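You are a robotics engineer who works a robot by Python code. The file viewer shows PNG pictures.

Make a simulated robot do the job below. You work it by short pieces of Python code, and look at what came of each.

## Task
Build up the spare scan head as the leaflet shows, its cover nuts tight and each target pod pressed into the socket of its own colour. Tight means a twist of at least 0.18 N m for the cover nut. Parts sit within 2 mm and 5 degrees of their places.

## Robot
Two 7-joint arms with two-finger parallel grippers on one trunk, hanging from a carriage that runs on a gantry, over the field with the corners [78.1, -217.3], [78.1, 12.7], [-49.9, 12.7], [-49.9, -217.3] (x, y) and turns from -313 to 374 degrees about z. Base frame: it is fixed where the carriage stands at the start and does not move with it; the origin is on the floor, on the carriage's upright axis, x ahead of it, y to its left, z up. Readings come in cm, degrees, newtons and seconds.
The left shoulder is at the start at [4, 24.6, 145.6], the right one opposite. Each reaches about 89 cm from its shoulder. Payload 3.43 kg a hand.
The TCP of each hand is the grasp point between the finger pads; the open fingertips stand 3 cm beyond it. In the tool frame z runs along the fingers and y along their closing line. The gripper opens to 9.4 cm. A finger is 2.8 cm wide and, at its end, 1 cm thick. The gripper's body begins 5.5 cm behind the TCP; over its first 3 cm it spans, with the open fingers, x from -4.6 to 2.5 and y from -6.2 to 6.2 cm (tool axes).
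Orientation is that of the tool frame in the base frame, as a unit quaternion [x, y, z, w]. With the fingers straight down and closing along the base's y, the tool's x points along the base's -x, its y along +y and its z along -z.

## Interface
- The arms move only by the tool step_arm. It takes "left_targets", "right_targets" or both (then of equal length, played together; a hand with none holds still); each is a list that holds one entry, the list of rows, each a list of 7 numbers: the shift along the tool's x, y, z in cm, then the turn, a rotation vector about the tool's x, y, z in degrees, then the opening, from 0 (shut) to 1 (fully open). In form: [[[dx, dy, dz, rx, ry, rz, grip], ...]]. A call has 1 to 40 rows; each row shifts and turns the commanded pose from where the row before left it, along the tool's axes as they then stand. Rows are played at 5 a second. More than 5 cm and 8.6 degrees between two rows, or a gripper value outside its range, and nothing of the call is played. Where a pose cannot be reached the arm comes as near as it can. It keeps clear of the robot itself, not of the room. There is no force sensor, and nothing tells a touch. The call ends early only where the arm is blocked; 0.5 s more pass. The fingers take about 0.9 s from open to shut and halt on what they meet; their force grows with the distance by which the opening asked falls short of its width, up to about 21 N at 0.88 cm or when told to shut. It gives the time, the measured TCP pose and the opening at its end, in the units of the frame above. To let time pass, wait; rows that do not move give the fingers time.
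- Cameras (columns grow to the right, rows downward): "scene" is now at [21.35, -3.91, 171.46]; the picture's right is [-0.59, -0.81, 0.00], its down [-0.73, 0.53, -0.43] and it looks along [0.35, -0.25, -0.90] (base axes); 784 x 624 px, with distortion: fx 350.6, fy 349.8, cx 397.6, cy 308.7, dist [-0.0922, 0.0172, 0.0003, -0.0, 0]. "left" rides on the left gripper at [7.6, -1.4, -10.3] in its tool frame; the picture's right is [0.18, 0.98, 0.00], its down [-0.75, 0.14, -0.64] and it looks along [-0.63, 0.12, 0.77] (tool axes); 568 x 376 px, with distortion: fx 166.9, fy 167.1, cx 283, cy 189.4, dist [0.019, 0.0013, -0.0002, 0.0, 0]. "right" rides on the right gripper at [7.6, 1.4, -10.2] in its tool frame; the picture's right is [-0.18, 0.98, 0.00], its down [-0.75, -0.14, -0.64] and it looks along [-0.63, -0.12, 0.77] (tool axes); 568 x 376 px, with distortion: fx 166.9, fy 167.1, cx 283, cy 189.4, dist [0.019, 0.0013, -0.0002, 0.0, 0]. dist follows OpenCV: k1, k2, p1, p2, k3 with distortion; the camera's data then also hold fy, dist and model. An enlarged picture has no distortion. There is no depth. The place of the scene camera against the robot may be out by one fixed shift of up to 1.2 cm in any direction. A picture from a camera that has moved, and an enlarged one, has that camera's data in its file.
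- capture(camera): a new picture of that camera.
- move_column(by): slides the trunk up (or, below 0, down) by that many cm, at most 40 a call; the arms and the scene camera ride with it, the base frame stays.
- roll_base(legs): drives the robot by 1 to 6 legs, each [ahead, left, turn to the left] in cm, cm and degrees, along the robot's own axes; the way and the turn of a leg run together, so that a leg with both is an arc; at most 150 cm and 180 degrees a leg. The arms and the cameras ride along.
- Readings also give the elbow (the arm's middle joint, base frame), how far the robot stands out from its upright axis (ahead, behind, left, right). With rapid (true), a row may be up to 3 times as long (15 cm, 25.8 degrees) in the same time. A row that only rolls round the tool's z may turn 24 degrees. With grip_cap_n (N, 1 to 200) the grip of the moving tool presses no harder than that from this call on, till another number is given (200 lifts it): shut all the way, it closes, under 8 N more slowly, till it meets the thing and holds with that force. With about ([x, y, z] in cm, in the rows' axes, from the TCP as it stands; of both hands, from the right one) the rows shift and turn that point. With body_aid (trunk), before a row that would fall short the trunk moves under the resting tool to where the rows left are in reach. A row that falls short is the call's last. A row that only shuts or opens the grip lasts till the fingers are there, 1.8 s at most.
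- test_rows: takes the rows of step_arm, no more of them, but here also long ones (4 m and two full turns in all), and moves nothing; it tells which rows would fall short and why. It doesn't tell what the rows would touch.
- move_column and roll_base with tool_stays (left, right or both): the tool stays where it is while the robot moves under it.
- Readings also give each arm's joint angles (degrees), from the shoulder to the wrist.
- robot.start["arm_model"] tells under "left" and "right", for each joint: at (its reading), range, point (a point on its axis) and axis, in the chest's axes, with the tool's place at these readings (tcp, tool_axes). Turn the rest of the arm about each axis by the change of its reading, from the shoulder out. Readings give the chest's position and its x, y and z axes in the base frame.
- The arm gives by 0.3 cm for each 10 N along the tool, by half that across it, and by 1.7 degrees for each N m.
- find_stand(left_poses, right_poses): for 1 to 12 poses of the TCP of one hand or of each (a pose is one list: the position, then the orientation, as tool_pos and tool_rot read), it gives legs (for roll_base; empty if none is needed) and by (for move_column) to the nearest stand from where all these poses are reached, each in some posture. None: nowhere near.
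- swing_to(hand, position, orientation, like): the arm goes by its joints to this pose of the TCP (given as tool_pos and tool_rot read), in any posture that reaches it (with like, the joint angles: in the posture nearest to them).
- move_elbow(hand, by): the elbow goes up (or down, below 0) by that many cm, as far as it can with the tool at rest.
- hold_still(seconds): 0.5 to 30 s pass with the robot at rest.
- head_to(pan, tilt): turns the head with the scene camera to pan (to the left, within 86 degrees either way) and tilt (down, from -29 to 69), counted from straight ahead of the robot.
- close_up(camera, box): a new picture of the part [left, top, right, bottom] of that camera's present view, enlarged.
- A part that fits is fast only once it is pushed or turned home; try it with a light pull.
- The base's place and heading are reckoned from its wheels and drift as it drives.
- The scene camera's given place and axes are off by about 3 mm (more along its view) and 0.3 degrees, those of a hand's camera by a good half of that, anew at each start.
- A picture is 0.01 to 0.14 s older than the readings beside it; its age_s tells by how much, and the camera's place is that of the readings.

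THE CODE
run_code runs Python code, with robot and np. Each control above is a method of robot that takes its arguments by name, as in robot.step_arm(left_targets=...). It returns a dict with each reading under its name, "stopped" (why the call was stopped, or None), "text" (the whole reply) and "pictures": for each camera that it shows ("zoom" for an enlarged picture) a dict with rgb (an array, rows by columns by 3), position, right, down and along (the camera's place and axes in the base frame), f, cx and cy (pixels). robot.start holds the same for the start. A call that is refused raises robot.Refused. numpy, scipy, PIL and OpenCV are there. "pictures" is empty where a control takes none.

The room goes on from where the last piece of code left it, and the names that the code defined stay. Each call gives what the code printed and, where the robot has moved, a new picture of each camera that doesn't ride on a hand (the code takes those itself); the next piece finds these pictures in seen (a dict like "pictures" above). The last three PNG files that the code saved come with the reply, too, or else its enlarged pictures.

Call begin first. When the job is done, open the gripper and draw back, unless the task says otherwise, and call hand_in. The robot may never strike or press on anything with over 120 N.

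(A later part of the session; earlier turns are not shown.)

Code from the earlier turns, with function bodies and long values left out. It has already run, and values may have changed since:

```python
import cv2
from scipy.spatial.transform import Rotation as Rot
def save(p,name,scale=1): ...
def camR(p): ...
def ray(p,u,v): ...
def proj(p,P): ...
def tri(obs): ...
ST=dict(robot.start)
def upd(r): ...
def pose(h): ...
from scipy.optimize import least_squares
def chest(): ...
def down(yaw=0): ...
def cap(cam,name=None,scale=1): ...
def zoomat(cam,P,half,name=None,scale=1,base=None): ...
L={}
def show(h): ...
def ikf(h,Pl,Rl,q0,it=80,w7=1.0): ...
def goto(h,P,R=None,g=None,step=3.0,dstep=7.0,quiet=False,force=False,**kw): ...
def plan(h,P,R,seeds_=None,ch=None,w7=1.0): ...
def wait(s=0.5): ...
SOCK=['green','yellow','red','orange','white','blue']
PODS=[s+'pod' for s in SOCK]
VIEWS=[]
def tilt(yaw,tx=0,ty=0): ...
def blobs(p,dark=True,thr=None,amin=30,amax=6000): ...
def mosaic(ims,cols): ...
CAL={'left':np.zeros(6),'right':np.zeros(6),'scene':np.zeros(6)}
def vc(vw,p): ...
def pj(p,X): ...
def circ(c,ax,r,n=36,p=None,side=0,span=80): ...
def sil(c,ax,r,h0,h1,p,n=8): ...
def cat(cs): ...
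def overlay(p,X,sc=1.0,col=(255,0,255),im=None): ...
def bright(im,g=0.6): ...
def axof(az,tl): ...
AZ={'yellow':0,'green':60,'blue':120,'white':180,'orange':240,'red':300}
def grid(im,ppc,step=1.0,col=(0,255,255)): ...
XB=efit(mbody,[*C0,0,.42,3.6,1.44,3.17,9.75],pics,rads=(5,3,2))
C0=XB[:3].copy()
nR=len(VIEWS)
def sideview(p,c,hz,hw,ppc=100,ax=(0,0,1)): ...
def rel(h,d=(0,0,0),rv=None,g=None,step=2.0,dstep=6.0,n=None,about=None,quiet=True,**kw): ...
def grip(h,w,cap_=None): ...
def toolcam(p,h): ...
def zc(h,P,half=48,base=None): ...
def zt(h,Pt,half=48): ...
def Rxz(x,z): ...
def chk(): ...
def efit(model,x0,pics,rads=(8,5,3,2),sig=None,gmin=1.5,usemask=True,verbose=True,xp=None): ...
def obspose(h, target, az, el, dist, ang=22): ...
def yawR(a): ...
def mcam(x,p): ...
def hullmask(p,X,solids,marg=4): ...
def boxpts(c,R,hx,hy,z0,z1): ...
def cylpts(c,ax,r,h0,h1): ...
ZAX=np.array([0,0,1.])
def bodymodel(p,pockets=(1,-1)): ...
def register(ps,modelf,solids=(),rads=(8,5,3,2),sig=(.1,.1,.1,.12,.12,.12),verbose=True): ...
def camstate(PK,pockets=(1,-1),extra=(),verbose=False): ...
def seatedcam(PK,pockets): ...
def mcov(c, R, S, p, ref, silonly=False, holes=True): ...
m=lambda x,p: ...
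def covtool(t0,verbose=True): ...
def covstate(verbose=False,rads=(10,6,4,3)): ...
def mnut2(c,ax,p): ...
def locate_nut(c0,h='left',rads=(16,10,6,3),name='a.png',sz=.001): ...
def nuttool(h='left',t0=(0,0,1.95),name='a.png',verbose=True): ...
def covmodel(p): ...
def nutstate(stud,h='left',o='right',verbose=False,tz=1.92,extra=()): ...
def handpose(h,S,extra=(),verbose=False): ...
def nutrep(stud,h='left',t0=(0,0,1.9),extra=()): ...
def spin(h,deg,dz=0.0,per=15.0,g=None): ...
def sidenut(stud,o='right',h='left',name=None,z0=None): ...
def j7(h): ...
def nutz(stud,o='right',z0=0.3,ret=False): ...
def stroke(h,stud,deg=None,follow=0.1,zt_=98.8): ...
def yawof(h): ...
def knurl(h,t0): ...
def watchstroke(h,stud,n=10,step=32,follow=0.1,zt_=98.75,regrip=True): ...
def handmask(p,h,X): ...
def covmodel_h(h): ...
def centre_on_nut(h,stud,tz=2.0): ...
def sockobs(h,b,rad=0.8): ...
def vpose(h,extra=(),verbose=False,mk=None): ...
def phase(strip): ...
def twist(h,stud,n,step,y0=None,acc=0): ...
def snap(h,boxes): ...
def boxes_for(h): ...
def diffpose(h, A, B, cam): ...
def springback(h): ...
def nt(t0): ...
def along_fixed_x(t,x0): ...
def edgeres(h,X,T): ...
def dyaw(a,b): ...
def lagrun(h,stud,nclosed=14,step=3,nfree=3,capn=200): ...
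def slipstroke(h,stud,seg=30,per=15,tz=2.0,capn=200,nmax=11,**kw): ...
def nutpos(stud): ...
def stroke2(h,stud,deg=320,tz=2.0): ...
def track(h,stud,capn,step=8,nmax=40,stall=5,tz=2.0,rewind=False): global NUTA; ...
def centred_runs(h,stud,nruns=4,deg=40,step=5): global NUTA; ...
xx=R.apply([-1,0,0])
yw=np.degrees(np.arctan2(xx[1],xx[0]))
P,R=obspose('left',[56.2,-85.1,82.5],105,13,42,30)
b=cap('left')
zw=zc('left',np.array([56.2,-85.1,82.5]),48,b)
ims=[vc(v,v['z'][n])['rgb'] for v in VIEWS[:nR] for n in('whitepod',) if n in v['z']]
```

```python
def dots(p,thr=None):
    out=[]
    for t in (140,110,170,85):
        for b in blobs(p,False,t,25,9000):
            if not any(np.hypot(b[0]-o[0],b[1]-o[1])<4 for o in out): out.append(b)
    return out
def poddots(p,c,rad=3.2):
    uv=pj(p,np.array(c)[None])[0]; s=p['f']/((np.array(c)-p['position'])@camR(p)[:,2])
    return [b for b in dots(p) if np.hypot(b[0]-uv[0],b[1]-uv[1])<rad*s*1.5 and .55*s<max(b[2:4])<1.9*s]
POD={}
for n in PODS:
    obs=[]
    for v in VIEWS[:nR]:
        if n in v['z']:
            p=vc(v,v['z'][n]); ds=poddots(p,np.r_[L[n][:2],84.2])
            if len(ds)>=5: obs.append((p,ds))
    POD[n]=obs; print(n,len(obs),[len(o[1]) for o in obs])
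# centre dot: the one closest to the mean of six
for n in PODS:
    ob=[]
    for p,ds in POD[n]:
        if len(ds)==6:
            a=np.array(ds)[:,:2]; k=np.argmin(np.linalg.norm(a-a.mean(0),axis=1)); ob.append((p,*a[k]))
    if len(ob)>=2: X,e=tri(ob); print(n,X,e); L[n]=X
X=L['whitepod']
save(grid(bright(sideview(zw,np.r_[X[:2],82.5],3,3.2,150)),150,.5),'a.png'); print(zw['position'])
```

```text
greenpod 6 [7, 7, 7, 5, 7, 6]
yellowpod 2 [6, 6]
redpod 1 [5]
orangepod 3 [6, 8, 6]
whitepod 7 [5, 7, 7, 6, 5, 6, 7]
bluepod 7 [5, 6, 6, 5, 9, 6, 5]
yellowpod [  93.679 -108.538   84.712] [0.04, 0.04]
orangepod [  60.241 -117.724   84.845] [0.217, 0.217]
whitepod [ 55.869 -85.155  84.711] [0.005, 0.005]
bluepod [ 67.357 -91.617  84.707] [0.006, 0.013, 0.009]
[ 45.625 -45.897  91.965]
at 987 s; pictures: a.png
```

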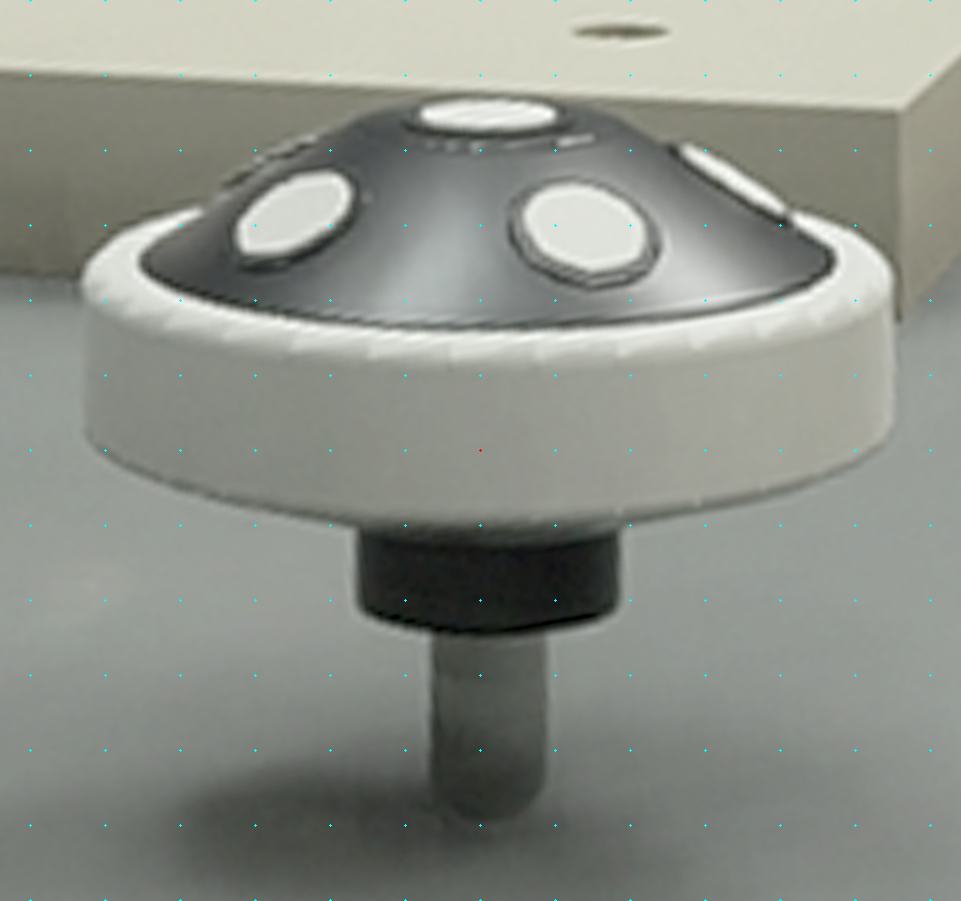

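```python
def dotmodel(c,R,rr=1.55,dz=.6): 
    a=np.radians(np.arange(5)*72); return c+R.apply(np.vstack([[0,0,0],np.c_[rr*np.cos(a),rr*np.sin(a),-dz*np.ones(5)]]))
def matchres(p,ds,X):
    uv=pj(p,X); a=np.array(ds)[:,:2]; D=np.linalg.norm(uv[:,None]-a[None],axis=2); k=D.argmin(1); return (uv-a[k])
for n in('whitepod','bluepod'):
    best=min(range(0,72,4),key=lambda a:sum(np.minimum(np.linalg.norm(matchres(p,ds,dotmodel(L[n],yawR(a))),axis=1),20).sum() for p,ds in POD[n]))
    s=least_squares(lambda x:np.concatenate([matchres(p,ds,dotmodel(x[:3],Rot.from_rotvec(np.radians([x[6],x[7],0]))*yawR(x[3]),x[4],x[5])).ravel() for p,ds in POD[n]]),[*L[n],best,1.55,.6,0,0],loss='cauchy',f_scale=1.5)
    print(n,s.x,np.median(np.abs(s.fun)))
PD=s.x[4:6].copy()
L['greenpod']=np.array([94.1,-94.2,84.71]); L['redpod']=np.array([73.4,-119.6,84.71]); L['orangepod']=np.array([60.5,-118.4,84.71])
def sockR(n,roll):
    # roll 0: camera side (tool x) points outward/down; 
    ax=axof(AZ[n],30); out=axof(AZ[n],120); return Rxz(Rot.from_rotvec(ax*np.radians(roll)).apply(out),-ax)
def bestm(h,P,R,ch):
    b=(-1,None)
    for s_ in ([60,25,-105,85,-50,-14,60],[30,60,-90,90,-20,-10,60]):
        q,e,m,pts=ikf(h,np.array(P)-ch,R.as_matrix(),s_,40,0)
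        if e<.25 and m>b[0]: b=(m,q)
    return b
for n in SOCK:
    print(n)
    res=[]
    for bx in(25,34,44,54):
        for by in(-90,-73,-58,-45):
            for bz in(148,158):
                ch=np.array([bx,by,bz]); m,q=bestm('right',L[n]+axof(AZ[n],30)*4.5,sockR(n,0),ch)
                m2,q2=bestm('right',L[n+'pod']+[0,0,.4],down(0),ch)
                res.append((round(min(m,m2)),round(m),round(m2),bx,by,bz,None if q is None else round(q[6])))
    print('  both',sorted(res,key=lambda r:-r[0])[:4]); print('  sock',sorted(res,key=lambda r:-r[1])[:3])
```

```text
whitepod [ 55.886 -85.144  84.722  54.777   1.654   0.456  -0.02   -0.108] 0.17884176799503848
bluepod [ 67.362 -91.625  84.723  66.445   1.653   0.451   0.302   0.054] 0.30639343010784614
green
  both [(12, 12, 42, 54, -58, 158, 161), (11, 11, 40, 54, -45, 148, -55), (11, 11, 18, 54, -45, 158, 156), (9, 9, 22, 44, -45, 148, -72)]
  sock [(-1, 16, -1, 34, -45, 158, 157), (-1, 15, -1, 44, -45, 158, 155), (12, 12, 42, 54, -58, 158, 161)]
yellow
  both [(20, 20, 40, 54, -58, 148, -30), (19, 19, 37, 54, -73, 148, -22), (17, 17, 23, 54, -45, 148, -44), (16, 20, 16, 54, -58, 158, -44)]
  sock [(20, 20, 40, 54, -58, 148, -30), (16, 20, 16, 54, -58, 158, -44), (19, 19, 37, 54, -73, 148, -22)]
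red
  both [(43, 43, 63, 54, -73, 158, 5), (42, 42, 60, 54, -90, 158, 17), (41, 42, 41, 54, -58, 158, -9), (40, 40, 55, 44, -73, 158, 4)]
  sock [(43, 43, 63, 54, -73, 158, 5), (42, 42, 60, 54, -90, 158, 17), (41, 42, 41, 54, -58, 158, -9)]
orange
  both [(50, 50, 53, 34, -90, 158, 43), (46, 46, 57, 34, -73, 158, 40), (46, 46, 59, 44, -90, 158, 36), (45, 45, 46, 25, -90, 158, 49)]
  sock [(-1, 62, -1, 25, -58, 158, 40), (-1, 61, -1, 25, -45, 158, 34), (-1, 61, -1, 34, -45, 158, 34)]
white
  both [(45, 45, 49, 25, -58, 158, 66), (43, 43, 52, 25, -45, 158, 79), (41, 41, 43, 25, -73, 158, 72), (39, 39, 59, 34, -45, 158, 66)]
  sock [(45, 45, 49, 25, -58, 158, 66), (43, 43, 52, 25, -45, 158, 79), (41, 41, 43, 25, -73, 158, 72)]
blue
  both [(25, 25, 48, 34, -45, 158, 121), (22, 22, 35, 25, -58, 158, 125), (21, 21, 49, 34, -58, 158, 124), (20, 20, 59, 44, -45, 158, 150)]
  sock [(14, 30, 14, 25, -45, 158, 145), (25, 25, 48, 34, -45, 158, 121), (22, 22, 35, 25, -58, 158, 125)]
at 987 s; pictures: none, as the robot has not moved
```

```python
PD=np.array([1.654,.454])
goto('left',[58,-48,108],down(-90))
goto('left',[62,-45,112],tilt(-170,0,-35)); wait()
b=cap('left','a.png',2); print(proj(b,np.array([[33.7,-73.1,z] for z in(100,110,120,130,140,150)])))
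for n in('green','yellow'):
    res=[]
    for bx in(44,50,56):
        for by in(-110,-100,-92,-84,-75):
            for bz in(146,152,158):
                ch=np.array([bx,by,bz]); m,q=bestm('left',L[n]+axof(AZ[n],30)*4.5,sockR(n,0),ch)
                m2,q2=bestm('left',L[n+'pod']+[0,0,.4],down(0),ch)
                res.append((round(min(m,m2)),round(m),round(m2),bx,by,bz,None if q is None else round(q[6])))
    print(n,'both',sorted(res,key=lambda r:-r[0])[:6])
```

```text
err [ 0.02  0.13 -0.01] [-0.081  0.243  0.162] q [50.0, 59.9, -95.0, 125.7, -66.3, -38.4, 58.6] w 9.4
err [-0.07 -0.13  0.04] [ 0.024 -0.057 -0.018] q [77.0, 49.9, -113.5, 102.9, -75.9, 15.5, -29.4] w 9.4
[[344.736 186.477]
 [344.599 220.124]
 [344.561 257.955]
 [344.671 301.087]
 [345.009 351.171]
 [345.719 410.824]]
green both [(39, 39, 41, 56, -110, 158, -32), (33, 33, 34, 56, -110, 152, -31), (31, 37, 31, 56, -100, 152, -18), (30, 30, 33, 50, -110, 152, -32), (27, 33, 27, 50, -100, 152, -18), (27, 41, 27, 56, -100, 158, -21)]
yellow both [(20, 20, 20, 56, -110, 158, -64), (17, 17, 28, 56, -110, 152, -58), (16, 17, 16, 56, -100, 146, -39), (15, 15, 21, 50, -110, 152, -64), (15, 15, 22, 56, -110, 146, -53), (13, 13, 22, 50, -110, 146, -59)]
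at 993 s; pictures: scene, a.png
```

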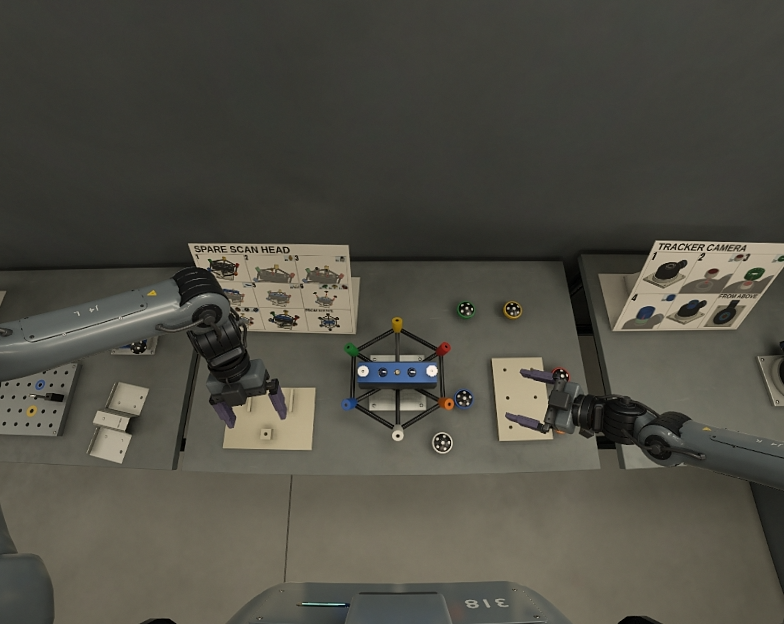

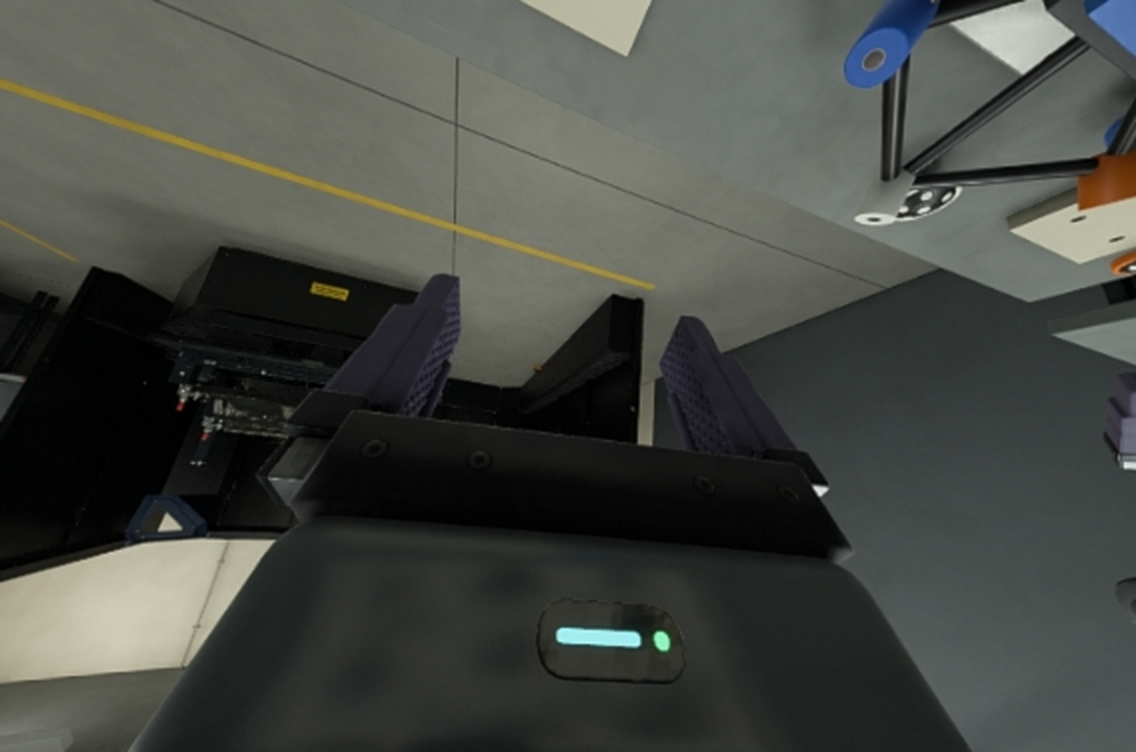

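```python
goto('left',[64,-48,114],down(-90))
goto('right',[62,-110,114],down(60))
r=upd(robot.roll_base(legs=[[20.3,-32,0]])); print(r['text'])
r=upd(robot.move_column(by=-2)); wait(); show('left'); show('right'); print(chest()[0])
cap('left','a.png',1.5)
```

```text
err [0.17 0.   0.03] [ 0.081  0.081 -0.486] q [76.6, 56.7, -109.2, 127.3, -69.4, -23.9, 67.2] w 9.4
err [ 0.   -0.07  0.12] [-0.156  0.042  0.101] q [78.6, 79.0, -112.1, 126.6, -63.4, -21.0, 72.9] w 9.39
clock: 1000.4
left_tool_pos: [83.66, -79.62, 114.06]
left_tool_rot: [0.71, 0.704, 0.0, -0.001]
left_gripper_width: 9.4
left_joint angles: [76.6, 56.8, -109.2, 127.3, -69.4, -23.9, 67.1]
left_elbow: [78.0, -53.88, 150.62]
right_tool_pos: [81.49, -141.7, 114.17]
right_tool_rot: [-0.5, 0.866, -0.001, -0.002]
right_gripper_width: 9.39
right_joint angles: [78.6, 78.6, -112.1, 126.4, -63.6, -20.8, 73.2]
right_elbow: [65.84, -162.15, 153.3]
trunk travel left (down, up): [-71.8, 6.3]
robot x, y, heading: [52.96, -104.61, -0.1]
stands out: [39.7, 9.4, 58.7, 64.7]
chest position: [53.27, -104.86, 156.47]
chest axes: [[1.0, -0.0048, 0.0001], [0.0048, 1.0, -0.0001], [-0.0001, 0.0001, 1.0]]
head pan, tilt: [0.0, 68.7]
left [ 83.76 -79.67 111.85] rot vs down [  0.      0.127 -90.486] w 9.4 q [76.5, 56.8, -109.2, 127.2, -69.3, -24.0, 67.0] t 1001.9
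right [  81.61 -141.77  112.21] rot vs down [-0.12   0.24  60.001] w 9.39 q [77.7, 78.6, -111.3, 126.3, -63.7, -21.0, 73.1] t 1001.9
[  53.25 -104.78  154.54]
at 1002 s; pictures: scene, a.png
```

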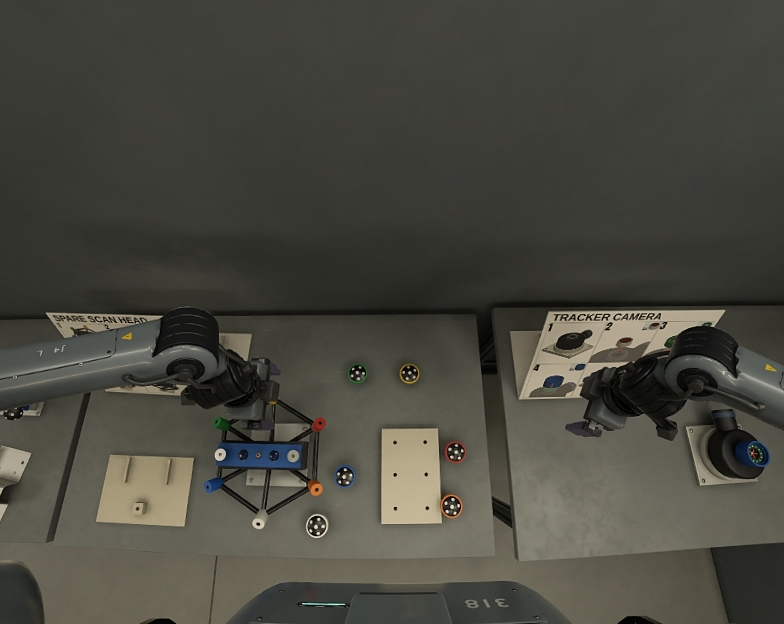

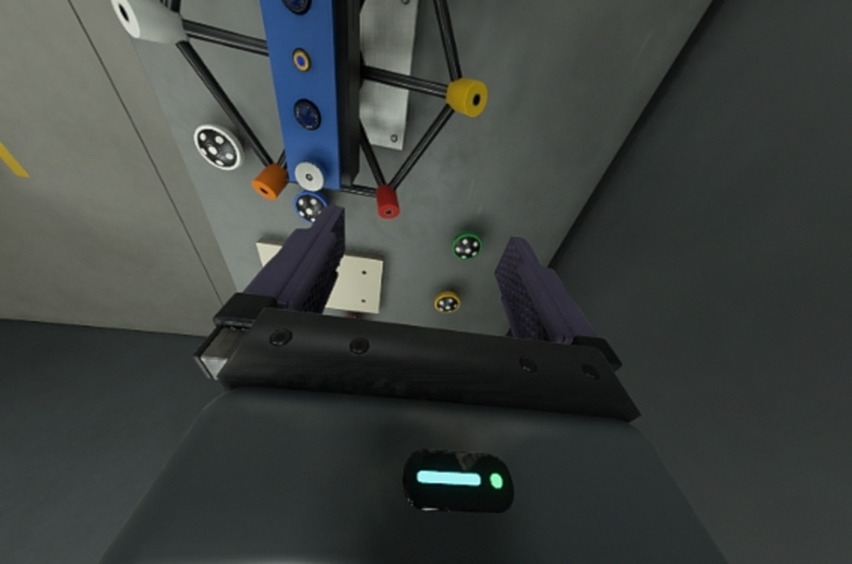

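```python
W=[Rot.identity(),np.zeros(3)]
def corr(p,h,x=None):
    raw=x is None; x=CAL[h] if raw else x
    R=camR(p); q={k:v for k,v in p.items() if k not in('_R','_k')}; pos=np.array(p['position'])+R@x[:3]; R2=R@Rot.from_rotvec(np.radians(x[3:6])).as_matrix()
    if raw: pos=W[0].apply(pos)+W[1]; R2=W[0].as_matrix()@R2
    q['position']=pos; q['right'],q['down'],q['along']=R2.T; return q
def pose(h):
    return W[0].apply(np.array(ST[h+'_tool_pos'],float))+W[1], W[0]*Rot.from_quat(ST[h+'_tool_rot'])
def zc(h,P,half=48,base=None):
    b=base or cap(h); return corr(zoomat(h,W[0].inv().apply(np.array(P,float)-W[1]),half,base=b),h)
def reloc(obsets):
    # obsets: list of lists (X,pic,u,v); fits x,y,yaw of the readings' frame
    def f(x):
        Rz=yawR(x[2]); r=[]
        for ob in obsets:
            for X,p,u,v in ob:
                Xr=Rz.inv().apply(X-C0-[x[0],x[1],0])+C0; r+=list((pj(p,Xr[None])[0]-[u,v])/3)
        return np.r_[r,x/[1,1,.5]]
    s=least_squares(f,np.zeros(3),loss='soft_l1'); x=s.x; Rz=yawR(x[2]); t=C0+[x[0],x[1],0]-Rz.apply(C0)
    W[1]=Rz.apply(W[1])+t; W[0]=Rz*W[0]; print('reloc',x,'res px',(s.fun[:-3]*3).round(1))
obs=[sockobs('left',cap('left'),1.5)[1]]
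goto('left',[76,-76,110],down(-150)); wait(); obs.append(sockobs('left',cap('left'),1.5)[1])
goto('left',[72,-73,110],down(-30)); wait(); obs.append(sockobs('left',cap('left'),1.5)[1])
print([len(o) for o in obs]); reloc(obs)
def podfit(ps,c0,R0=None,sig=(1,1,1,5,5),verbose=True,name='a.png'):
    R0=R0 or Rot.identity(); c0=np.array(c0,float); DS=[poddots(p,c0-R0.apply([0,0,.4]),3.5) for p in ps]
    def mk(x): return dotmodel(x[:3],Rot.from_rotvec(np.radians(R0.apply([x[3],x[4],0])))*R0*yawR(x[5]),*PD)
    def cost(x,cap_): return sum(np.minimum(np.linalg.norm(matchres(p,ds,mk(x)),axis=1),cap_).sum() for p,ds in zip(ps,DS) if ds)
    cands=[]; nrm=R0.apply(ZAX)
    for d in DS[0]:
        o,w=ray(ps[0],d[0],d[1]); c=o+w*((c0-o)@nrm)/(w@nrm)
        cands+=[np.r_[c,0,0,a] for a in range(0,72,6)]
    x=min(cands,key=lambda x:cost(x,25))
    for sc in(6,1.5):
        def f(y):
            r=np.concatenate([matchres(p,ds,mk(y)).ravel() for p,ds in zip(ps,DS) if ds])
            return np.r_[np.sign(r)*sc*np.sqrt(np.log1p((r/sc)**2))/.4,(y[:5]-np.r_[c0,0,0])/np.array(sig)]
        s=least_squares(f,x); x=s.x
    res=np.concatenate([np.linalg.norm(matchres(p,ds,mk(x)),axis=1) for p,ds in zip(ps,DS) if ds])
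    ax=(Rot.from_rotvec(np.radians(R0.apply([x[3],x[4],0])))*R0).apply(ZAX)
    if verbose: print('pod',x[:3],'tilt',x[3:5],'res',res.round(1))
    if name: save(np.hstack([overlay(p,np.vstack([mk(x),circ(x[:3]-ax*1.1,ax,2.7,48)[0]]),1.2) for p in ps]),name)
    return x[:3],ax,res
goto('left',[90,-88,104],down(-45))
goto('left',[*L['greenpod'][:2],97],down(-45)); wait()
c,ax,res=podfit([zc('left',L['greenpod'],60)],L['greenpod'],sig=(1,1,.05,3,3)); L['greenpod']=c
```

```text
err [-0.06  0.15  0.16] [0.221 0.059 0.018] q [72.6, 68.1, -116.8, 135.0, -61.3, -34.1, -0.2] w 9.4
err [ 0.14 -0.23 -0.22] [0.    0.    0.233] q [65.9, 78.5, -115.0, 137.8, -56.2, -37.5, 109.1] w 9.4
[3, 4, 5]
reloc [-0.043  0.052  0.162] res px [ 5.4 -2.5  3.1 -3.5  3.6 -5.2  7.   1.1  2.7  1.1  1.6 -0.3  4.  -3.9 -3.6 -3.9 -2.1 -5.6 -0.3 -7.1  1.4 -8.  -1.3 -2.4]
err [-0.242  0.161  0.03 ] [0.15  0.062 0.028] q [68.5, 36.2, -108.2, 103.9, -63.5, -23.9, 109.9] w 9.4
err [ 0.247 -0.206  0.19 ] [0.15  0.062 0.028] q [63.4, 20.0, -109.2, 80.3, -57.9, -19.9, 104.0] w 9.4
pod [ 93.813 -94.047  84.691] tilt [-0.078  0.3  ] res [0.  0.2 0.1 0.2 0.1 0. ]
at 1013 s; pictures: scene, a.png
```

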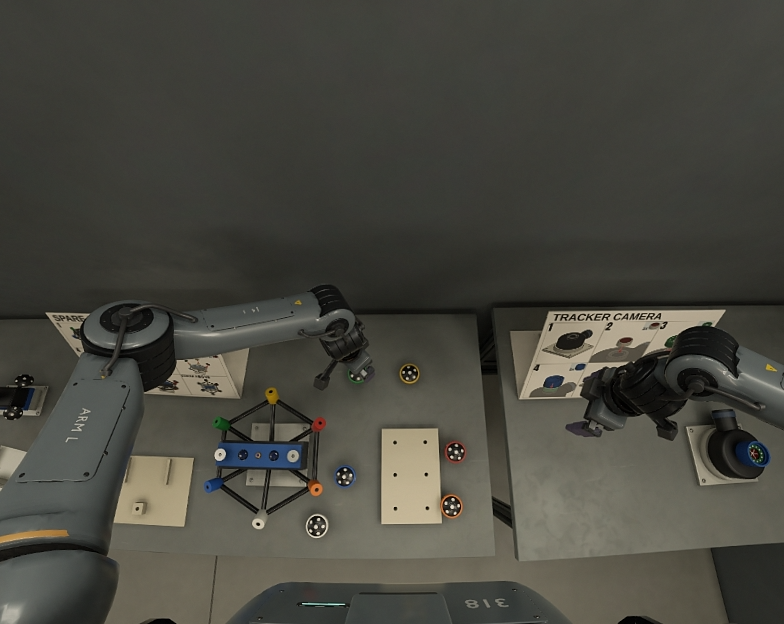

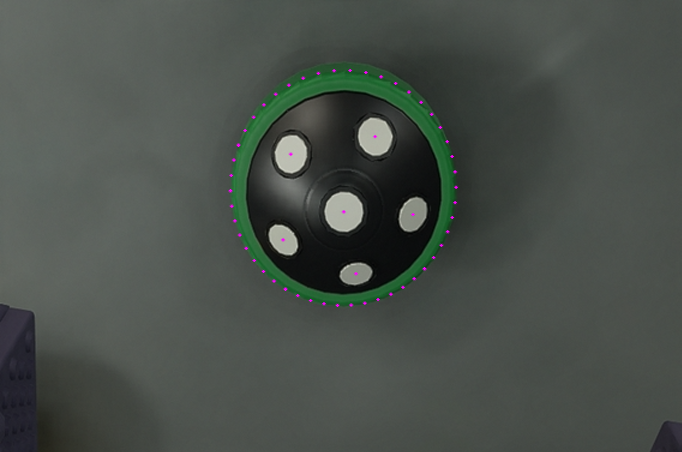

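```python
def podtool(h,t0,sig=(1,1,1,5,5),name='a.png',verbose=False,Rt=None):
    z=toolcam(zt(h,np.array(t0)+[0,0,.5],66),h)
    c,ax,res=podfit([z],t0,Rt or Rxz([1,0,0],[0,0,-1]),sig=sig,name=name,verbose=verbose)
    print('pod in tool',c,'axis tilt(deg)',np.degrees(ax[:2]),'res',res.round(1)); return c,ax,res
def approach(h,n,stages=(8.0,5.5,3.5,0.45),Rt=None,final=None):
    P,R=pose(h); t=R.inv().apply(L[n+'pod']-P); final=np.zeros(3) if final is None else np.array(final,float)
    a0=R.inv().apply(ZAX); Rt=Rxz([1,0,0],a0)
    for s in stages:
        tgt=final*[1,1,0]+[0,0,s]
        rel(h,R.apply(t-tgt),step=1.0); wait()
        t,ax,res=podtool(h,tgt,Rt=Rt)
        if np.sort(res)[3]>1.5 or np.degrees(np.arccos(np.clip(ax@a0,-1,1)))>3 or np.abs(t-tgt).max()>.6: print('UNEXPECTED'); return None
    return t
grip('left',7.0,200)
t=approach('left','green'); show('left')
```

```text
width 7.01
pod in tool [-0.173  0.078  7.97 ] axis tilt(deg) [ 0.093 -0.104] res [0.1 0.1 0.  0.  0.1 0. ]
pod in tool [ 0.072 -0.109  5.541] axis tilt(deg) [0.114 0.05 ] res [0.2 0.1 0.  0.1 0.2 0.1]
pod in tool [-0.05   0.067  3.45 ] axis tilt(deg) [ 0.137 -0.039] res [0.1 0.1 0.  0.  0.  0.1]
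pod in tool [-0.137  0.027  0.573] axis tilt(deg) [ 0.484 -0.46 ] res [ 0.1  0.   0.3  0.4 85.4  0.3]
left [ 93.686 -93.978  85.27 ] rot vs down [ -0.353  -0.118 -45.016] w 7.01 q [51.4, 10.4, -113.9, 53.9, -43.5, -14.1, 90.8] t 1020.8
at 1021 s; pictures: scene, a.png
```

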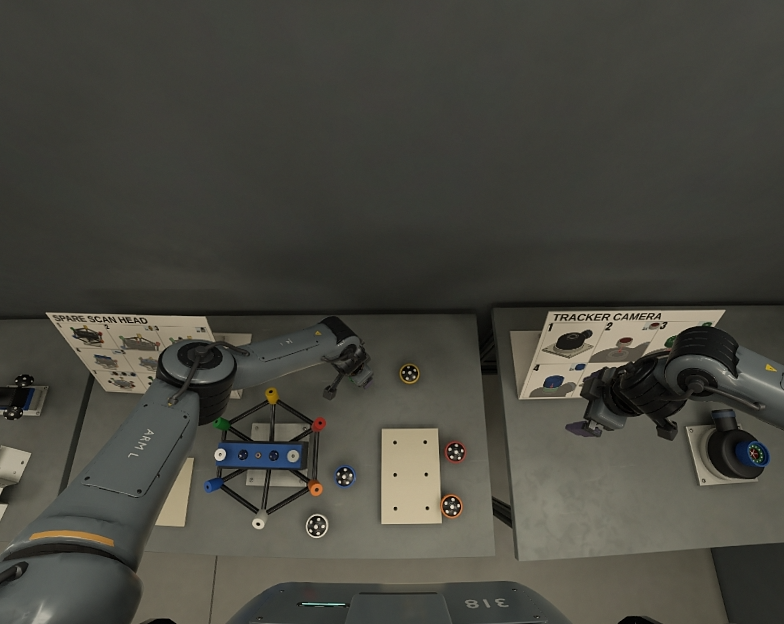

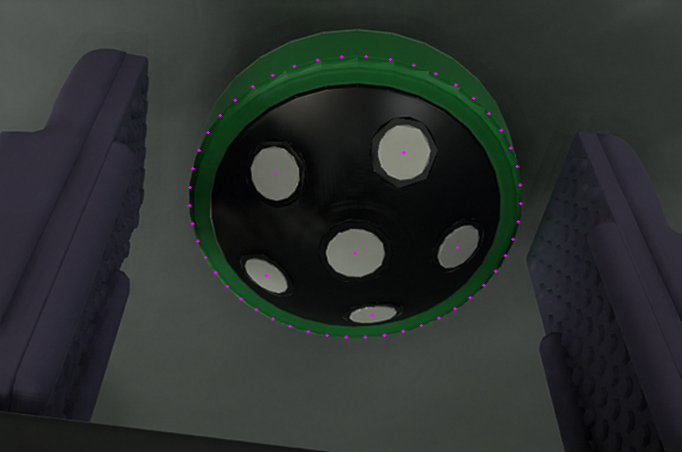

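```python
def dots(p,thr=None):
    out=[]
    for t in (140,110,170,85,65,50):
        for b in blobs(p,False,t,25,9000):
            if not any(np.hypot(b[0]-o[0],b[1]-o[1])<6 for o in out): out.append(b)
    return out
def take(h,t,final=(0,0,0.45),Rt=None):
    R=pose(h)[1]; d=t-np.array(final)
    if np.abs(d).max()>.1: rel(h,R.apply(d)*.8,n=1); wait()
    grip(h,0,7); grip(h,0,200); rel(h,[0,0,1.5],step=.5); wait()
    return podtool(h,final,Rt=Rt)
PT,PA,_=take('left',t)
rel('left',[0,0,18],step=3); wait(); PT,PA,_=podtool('left',PT); show('left')
ax=axof(AZ['green'],30)
for roll in(90,120,150):
    R=sockR('green',roll); print(roll,R.apply([1,0,0]),plan('left',L['green']+ax*7,R,[ST['left_joint angles']]))
for az in(262,272):
    P,R=obspose('right',L['green']+ax*.5,az,16,47,24); print(az,P,plan('right',P,R,[ST['right_joint angles']]))
```

```text
width 5.32
width 5.28
pod in tool [-0.008 -0.023  0.391] axis tilt(deg) [ 0.846 -0.553] res [ 0.2  0.2  0.5  0.5 86.8  0.2]
pod in tool [-0.009 -0.022  0.39 ] axis tilt(deg) [ 0.877 -0.498] res [ 0.2  0.3  0.5  0.6 86.7  0.2]
left [ 93.906 -94.057 104.75 ] rot vs down [ -0.353  -0.118 -45.016] w 5.28 q [70.1, 25.2, -106.0, 93.8, -66.1, -19.3, 112.0] t 1027.8
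90 [-0.866  0.5   -0.   ] [(array([  52.,   66., -104.,   70.,  -52.,   28.,   64.]), 32, array([ 70., -51., 144.]))]
120 [-0.967  0.058  0.25 ] [(array([  52.,   66., -104.,   70.,  -52.,   28.,   93.]), 32, array([ 70., -51., 144.]))]
150 [-0.808 -0.4    0.433] [(array([  51.,   66., -102.,   70.,  -53.,   28.,  123.]), 31, array([ 70., -51., 143.]))]
262 [ 77.059 -92.381 104.011] [(array([ 25.,  25., -87., 104., -15., -27.,  31.]), 40, array([  71., -141.,  126.]))]
272 [ 82.716 -92.44  104.011] [(array([ 38.,  23., -89.,  95., -26., -14.,  36.]), 46, array([  77., -140.,  129.]))]
at 1028 s; pictures: scene, a.png
```

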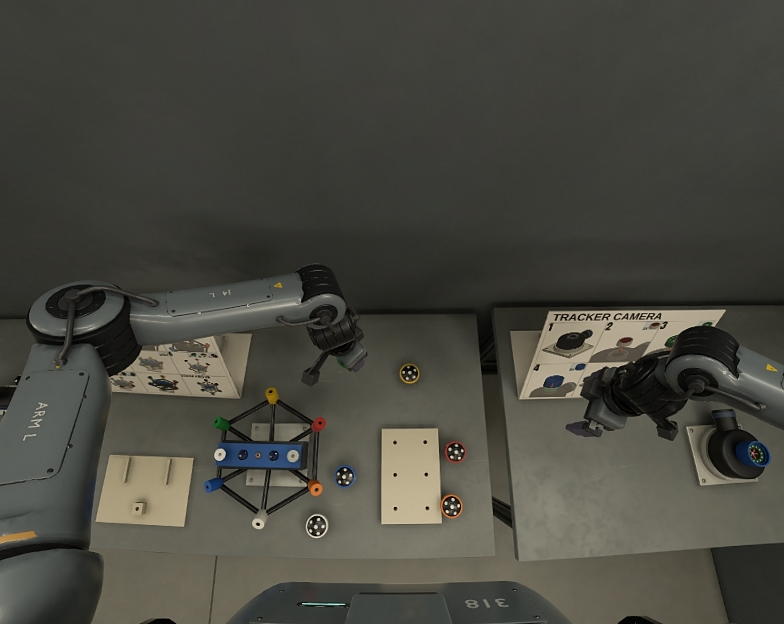

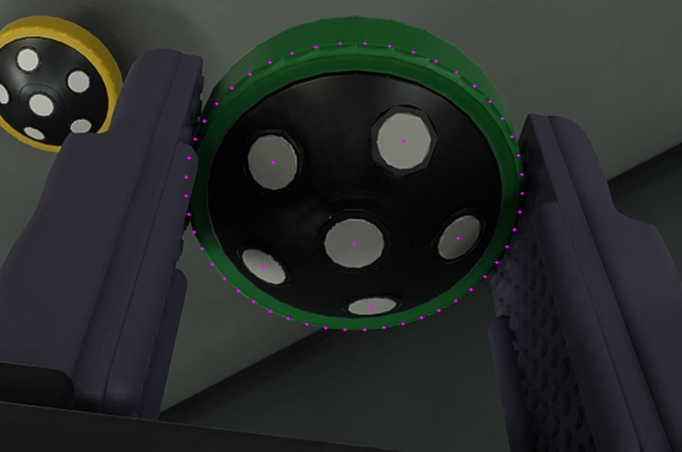

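```python
def blobs(p,dark=True,thr=None,amin=30,amax=6000):
    rgb=p['rgb'].astype(float); V=rgb.max(2) if dark else rgb.min(2)
    V=cv2.GaussianBlur(V,(0,0),0.7); out=[]
    m=(V<thr if dark else V>thr).astype(np.uint8)
    cs,_=cv2.findContours(m,cv2.RETR_LIST,cv2.CHAIN_APPROX_NONE)
    for c in cs:
        if len(c)<14: continue
        a=cv2.contourArea(c)
        if not amin<a<amax: continue
        x,y,w,hh=cv2.boundingRect(c)
        if x<2 or y<2 or x+w>V.shape[1]-2 or y+hh>V.shape[0]-2: continue
        (u,v),(d1,d2),an=cv2.fitEllipse(c)
        if not m[int(np.clip(round(v),0,V.shape[0]-1)),int(np.clip(round(u),0,V.shape[1]-1))]: continue
        t=np.radians(an); q=c[:,0,:]-[u,v]; e=np.hypot((q@[np.cos(t),np.sin(t)])/(d1/2),(q@[-np.sin(t),np.cos(t)])/(d2/2))-1
        if np.std(e)*min(d1,d2)/2<max(0.7,0.017*min(d1,d2)):
            M=cv2.moments(c); out.append((M['m10']/M['m00'],M['m01']/M['m00'],d1,d2,an))
    return out
def dots(p,thr=None):
    out=[]; g=p['rgb'].min(2)
    for t in (140,110,170,85,65,50):
        for b in blobs(p,False,t,25,9000):
            if any(np.hypot(b[0]-o[0],b[1]-o[1])<6 for o in out): continue
            lv=float(np.median(g[int(b[1])-2:int(b[1])+3,int(b[0])-2:int(b[0])+3]))
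            alt=[q for q in blobs(p,False,0.65*lv,25,9000) if np.hypot(q[0]-b[0],q[1]-b[1])<4]
            out.append(min(alt,key=lambda q:abs(q[3]-b[3])) if alt else b)
    return out
_a=np.radians(np.arange(5)*72); _N=np.vstack([[0,0,1],np.c_[np.sin(.56)*np.cos(_a),np.sin(.56)*np.sin(_a),np.cos(.56)*np.ones(5)]])
_RING=np.array([circ([0,0,0],n_,.46,10)[0] for n_ in _N])
def dotuv(p,c,R,pd=None):
    pd=PD if pd is None else pd
    C=dotmodel(np.zeros(3),Rot.identity(),*pd); uv=pj(p,(C[:,None]+_RING).reshape(-1,3)@R.as_matrix().T+c).reshape(6,10,2)
    a,b=uv,np.roll(uv,-1,1); cr=a[...,0]*b[...,1]-a[...,1]*b[...,0]
    return ((a+b)*cr[...,None]).sum(1)/(3*cr.sum(1)[:,None])
def mres(p,ds,c,R,pd=None):
    uv=dotuv(p,c,R,pd); a=np.array(ds)[:,:2]; return uv-a[np.linalg.norm(uv[:,None]-a[None],axis=2).argmin(1)]
for n,a0 in(('whitepod',54.8),('bluepod',66.4)):
    ob=[(p,poddots(p,np.r_[L[n][:2],84.2])) for p,_ in POD[n]]
    s=least_squares(lambda x:np.concatenate([mres(p,ds,x[:3],Rot.from_rotvec(np.radians([x[6],x[7],0]))*yawR(x[3]),x[4:6]).ravel() for p,ds in ob]),[*L[n],a0,*PD,0,0],loss='cauchy',f_scale=.7)
    print(n,s.x,np.median(np.abs(s.fun)))
def podfit(ps,c0,R0=None,sig=(1,1,1,5,5),verbose=True,name='a.png'):
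    R0=R0 or Rot.identity(); c0=np.array(c0,float); DS=[poddots(p,c0-R0.apply([0,0,.4]),3.5) for p in ps]
    def mR(x): return Rot.from_rotvec(np.radians(R0.apply([x[3],x[4],0])))*R0*yawR(x[5])
    def rs(x): return np.vstack([mres(p,ds,x[:3],mR(x)) for p,ds in zip(ps,DS) if ds])
    cands=[]; nrm=R0.apply(ZAX)
    for d in DS[0]:
        o,w=ray(ps[0],d[0],d[1]); c=o+w*((c0-o)@nrm)/(w@nrm)
        cands+=[np.r_[c,0,0,a] for a in range(0,72,6)]
    x=min(cands,key=lambda x:np.minimum(np.linalg.norm(rs(x),axis=1),25).sum())
    for sc in(6,1.2):
        def f(y):
            r=rs(y).ravel(); return np.r_[np.sign(r)*sc*np.sqrt(np.log1p((r/sc)**2))/.4,(y[:5]-np.r_[c0,0,0])/np.array(sig)]
        x=least_squares(f,x).x
    res=np.linalg.norm(rs(x),axis=1); ax=mR(x).apply(ZAX)
    if verbose: print('pod',x[:3],'tilt',x[3:5],'res',res.round(1))
    if name: save(np.hstack([overlay(p,np.vstack([dotmodel(x[:3],mR(x),*PD),circ(x[:3]-ax*1.1,ax,2.7,48)[0]]),1.2) for p in ps]),name)
    return x[:3],ax,res
PT,PA,_=podtool('left',PT); print('tip in tool',PT-PA*4.65)
def SA(n): return axof(AZ[n]+XB[3],30)
def SO(n): return L[n]-SA(n)*.03
def podgoal(n,roll,gap):
    R=sockR(n,roll); a=R.apply(PA); v=np.cross(a,SA(n)); R=Rot.from_rotvec(v/np.linalg.norm(v)*np.arctan2(np.linalg.norm(v),a@SA(n)))*R
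    return SO(n)+SA(n)*gap-R.apply(PT-PA*4.65),R
P,R=podgoal('green',110,2.0)
goto('left',[84,-66,110],down(-10),step=2.5)
goto('left',P+SA('green')*5,R,step=2.5); goto('left',P,R,step=1.5)
goto('right',[78,-115,112],down(80))
Po,Ro=obspose('right',L['green']+ax*.5,268,14,46,24); goto('right',Po,Ro); wait()
save(np.hstack([zc('left',L['green']+ax*2,90)['rgb'],zc('right',L['green']+ax*2)['rgb']]),'a.png',1.3)
```

```text
whitepod [ 55.891 -85.141  84.732  54.807   1.657   0.457   0.016  -0.121] 0.17079379704792075
bluepod [ 67.363 -91.618  84.732  66.469   1.656   0.459   0.141   0.038] 0.23720961553770792
pod in tool [ 0.008 -0.021  0.357] axis tilt(deg) [ 0.747 -0.177] res [ 0.1  0.4  0.9  0.6 86.9  0.1]
tip in tool [-0.053 -0.007  5.007]
err [-0.024  0.025  0.01 ] [ 0.114 -0.01  -0.393] q [70.0, 77.6, -104.6, 118.8, -61.1, -19.7, 116.4] w 5.28
err [-0.017 -0.039  0.094] [ 0.147 -0.116 -0.013] q [63.7, 68.5, -112.4, 71.8, -56.1, 31.4, 82.9] w 5.28
err [ 0.106  0.084 -0.136] [-0.07 -0.18  0.15] q [56.5, 64.4, -111.2, 69.3, -49.3, 30.8, 85.4] w 5.28
err [-0.095 -0.043 -0.01 ] [ 0.     0.    -0.388] q [78.7, 23.1, -115.1, 128.6, -72.7, -26.2, 114.0] w 9.39
err [-0.283  0.177  0.01 ] [ 0.114 -0.093  0.314] q [50.8, 19.0, -114.9, 96.3, -2.8, -13.7, 48.7] w 9.39
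at 1039 s; pictures: scene, a.png
```

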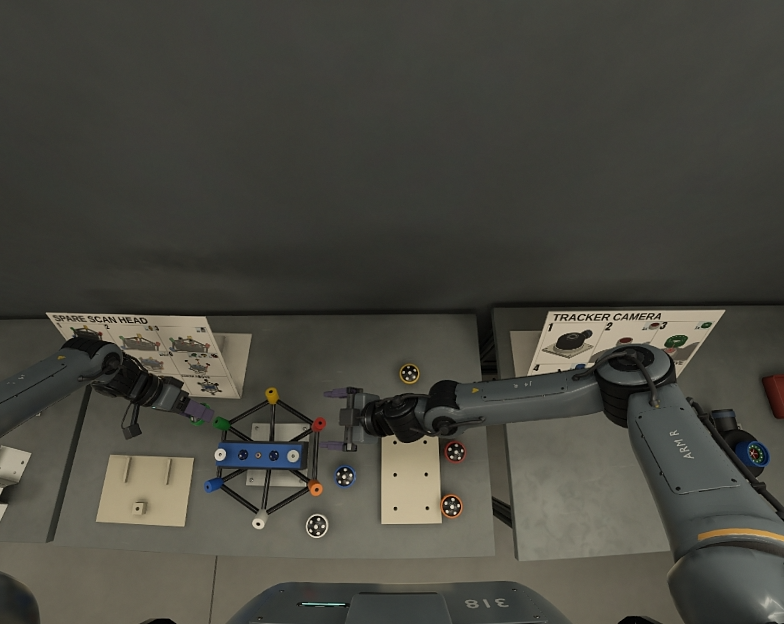

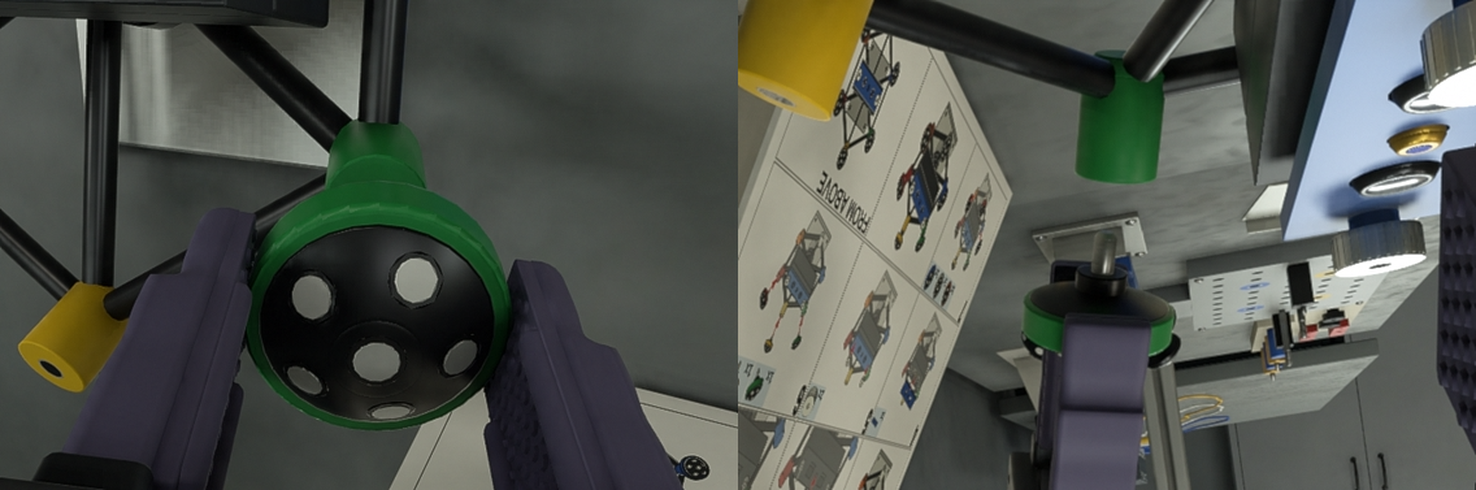

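```python
ORD=['yellow','green','blue','white','orange','red']
def rodmodel(p,x,spokes=True,m0=2.2):
    cs=[]; E={n:L[n]-SA(n)*x[0] for n in ORD}
    for i,n in enumerate(ORD):
        a,b=E[n],E[ORD[(i+1)%6]]; d=b-a; l=np.linalg.norm(d); cs+=sil(a,d/l,x[1],m0,l-m0,p,14)
        if spokes:
            b=np.r_[C0[:2],x[2]]; a=L[n]-SA(n)*x[4]; d=b-a; l=np.linalg.norm(d); cs+=sil(a,d/l,x[3],m0,6.0,p,6)
    return cat(cs)
pics=[vc(v,v['z'][n]) for v in VIEWS[7:nR] for n in SOCK if n in v['z'] and n in v['obs']]
XR=efit(lambda x,p:rodmodel(p,x,False),[3.3,.5,87,.5,3.3],pics,rads=(16,10,6,3,2))
XR=efit(lambda x,p:rodmodel(p,x,True),[XR[0],XR[1],87.5,XR[1],XR[0]],pics,rads=(20,12,6,3,2))
save(mosaic([overlay(p,rodmodel(p,XR)[0]) for p in pics[::4][:6]],3),'a.png',.8)
```

```text
fit [ 2.866  0.552 87.     0.5    3.3  ] sd [ 0.003  0.002 10.    10.    10.   ] n 573 inl 0.53 med 0.85
fit [ 2.866  0.552 86.8    0.581  2.659] sd [0.003 0.002 0.107 0.003 0.053] n 786 inl 0.52 med 0.88
at 1039 s; pictures: a.png
```

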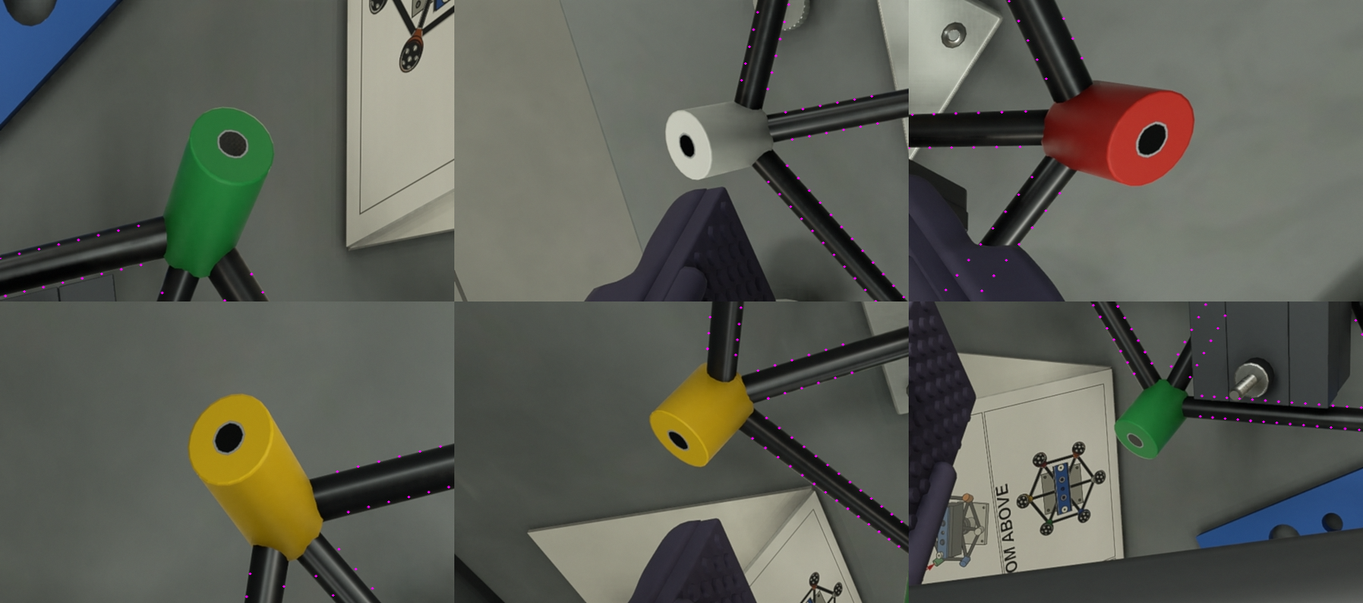

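```python
import inspect,time
n='green'
bl=cap('left'); br=cap('right')
pl=zc('left',SO(n)+SA(n)*1,60,bl); pr=zc('right',SO(n)+SA(n)*1.5,48,br)
from PIL import Image
Image.fromarray(np.hstack([bl['rgb'],br['rgb']])).save('a.png')
print(pl['rgb'].shape,pr['rgb'].shape)
Image.fromarray(np.hstack([pl['rgb'],pr['rgb']])).save('b.png')
```

```text
(377, 568, 3) (377, 568, 3)
at 1039 s; pictures: a.png, b.png
```

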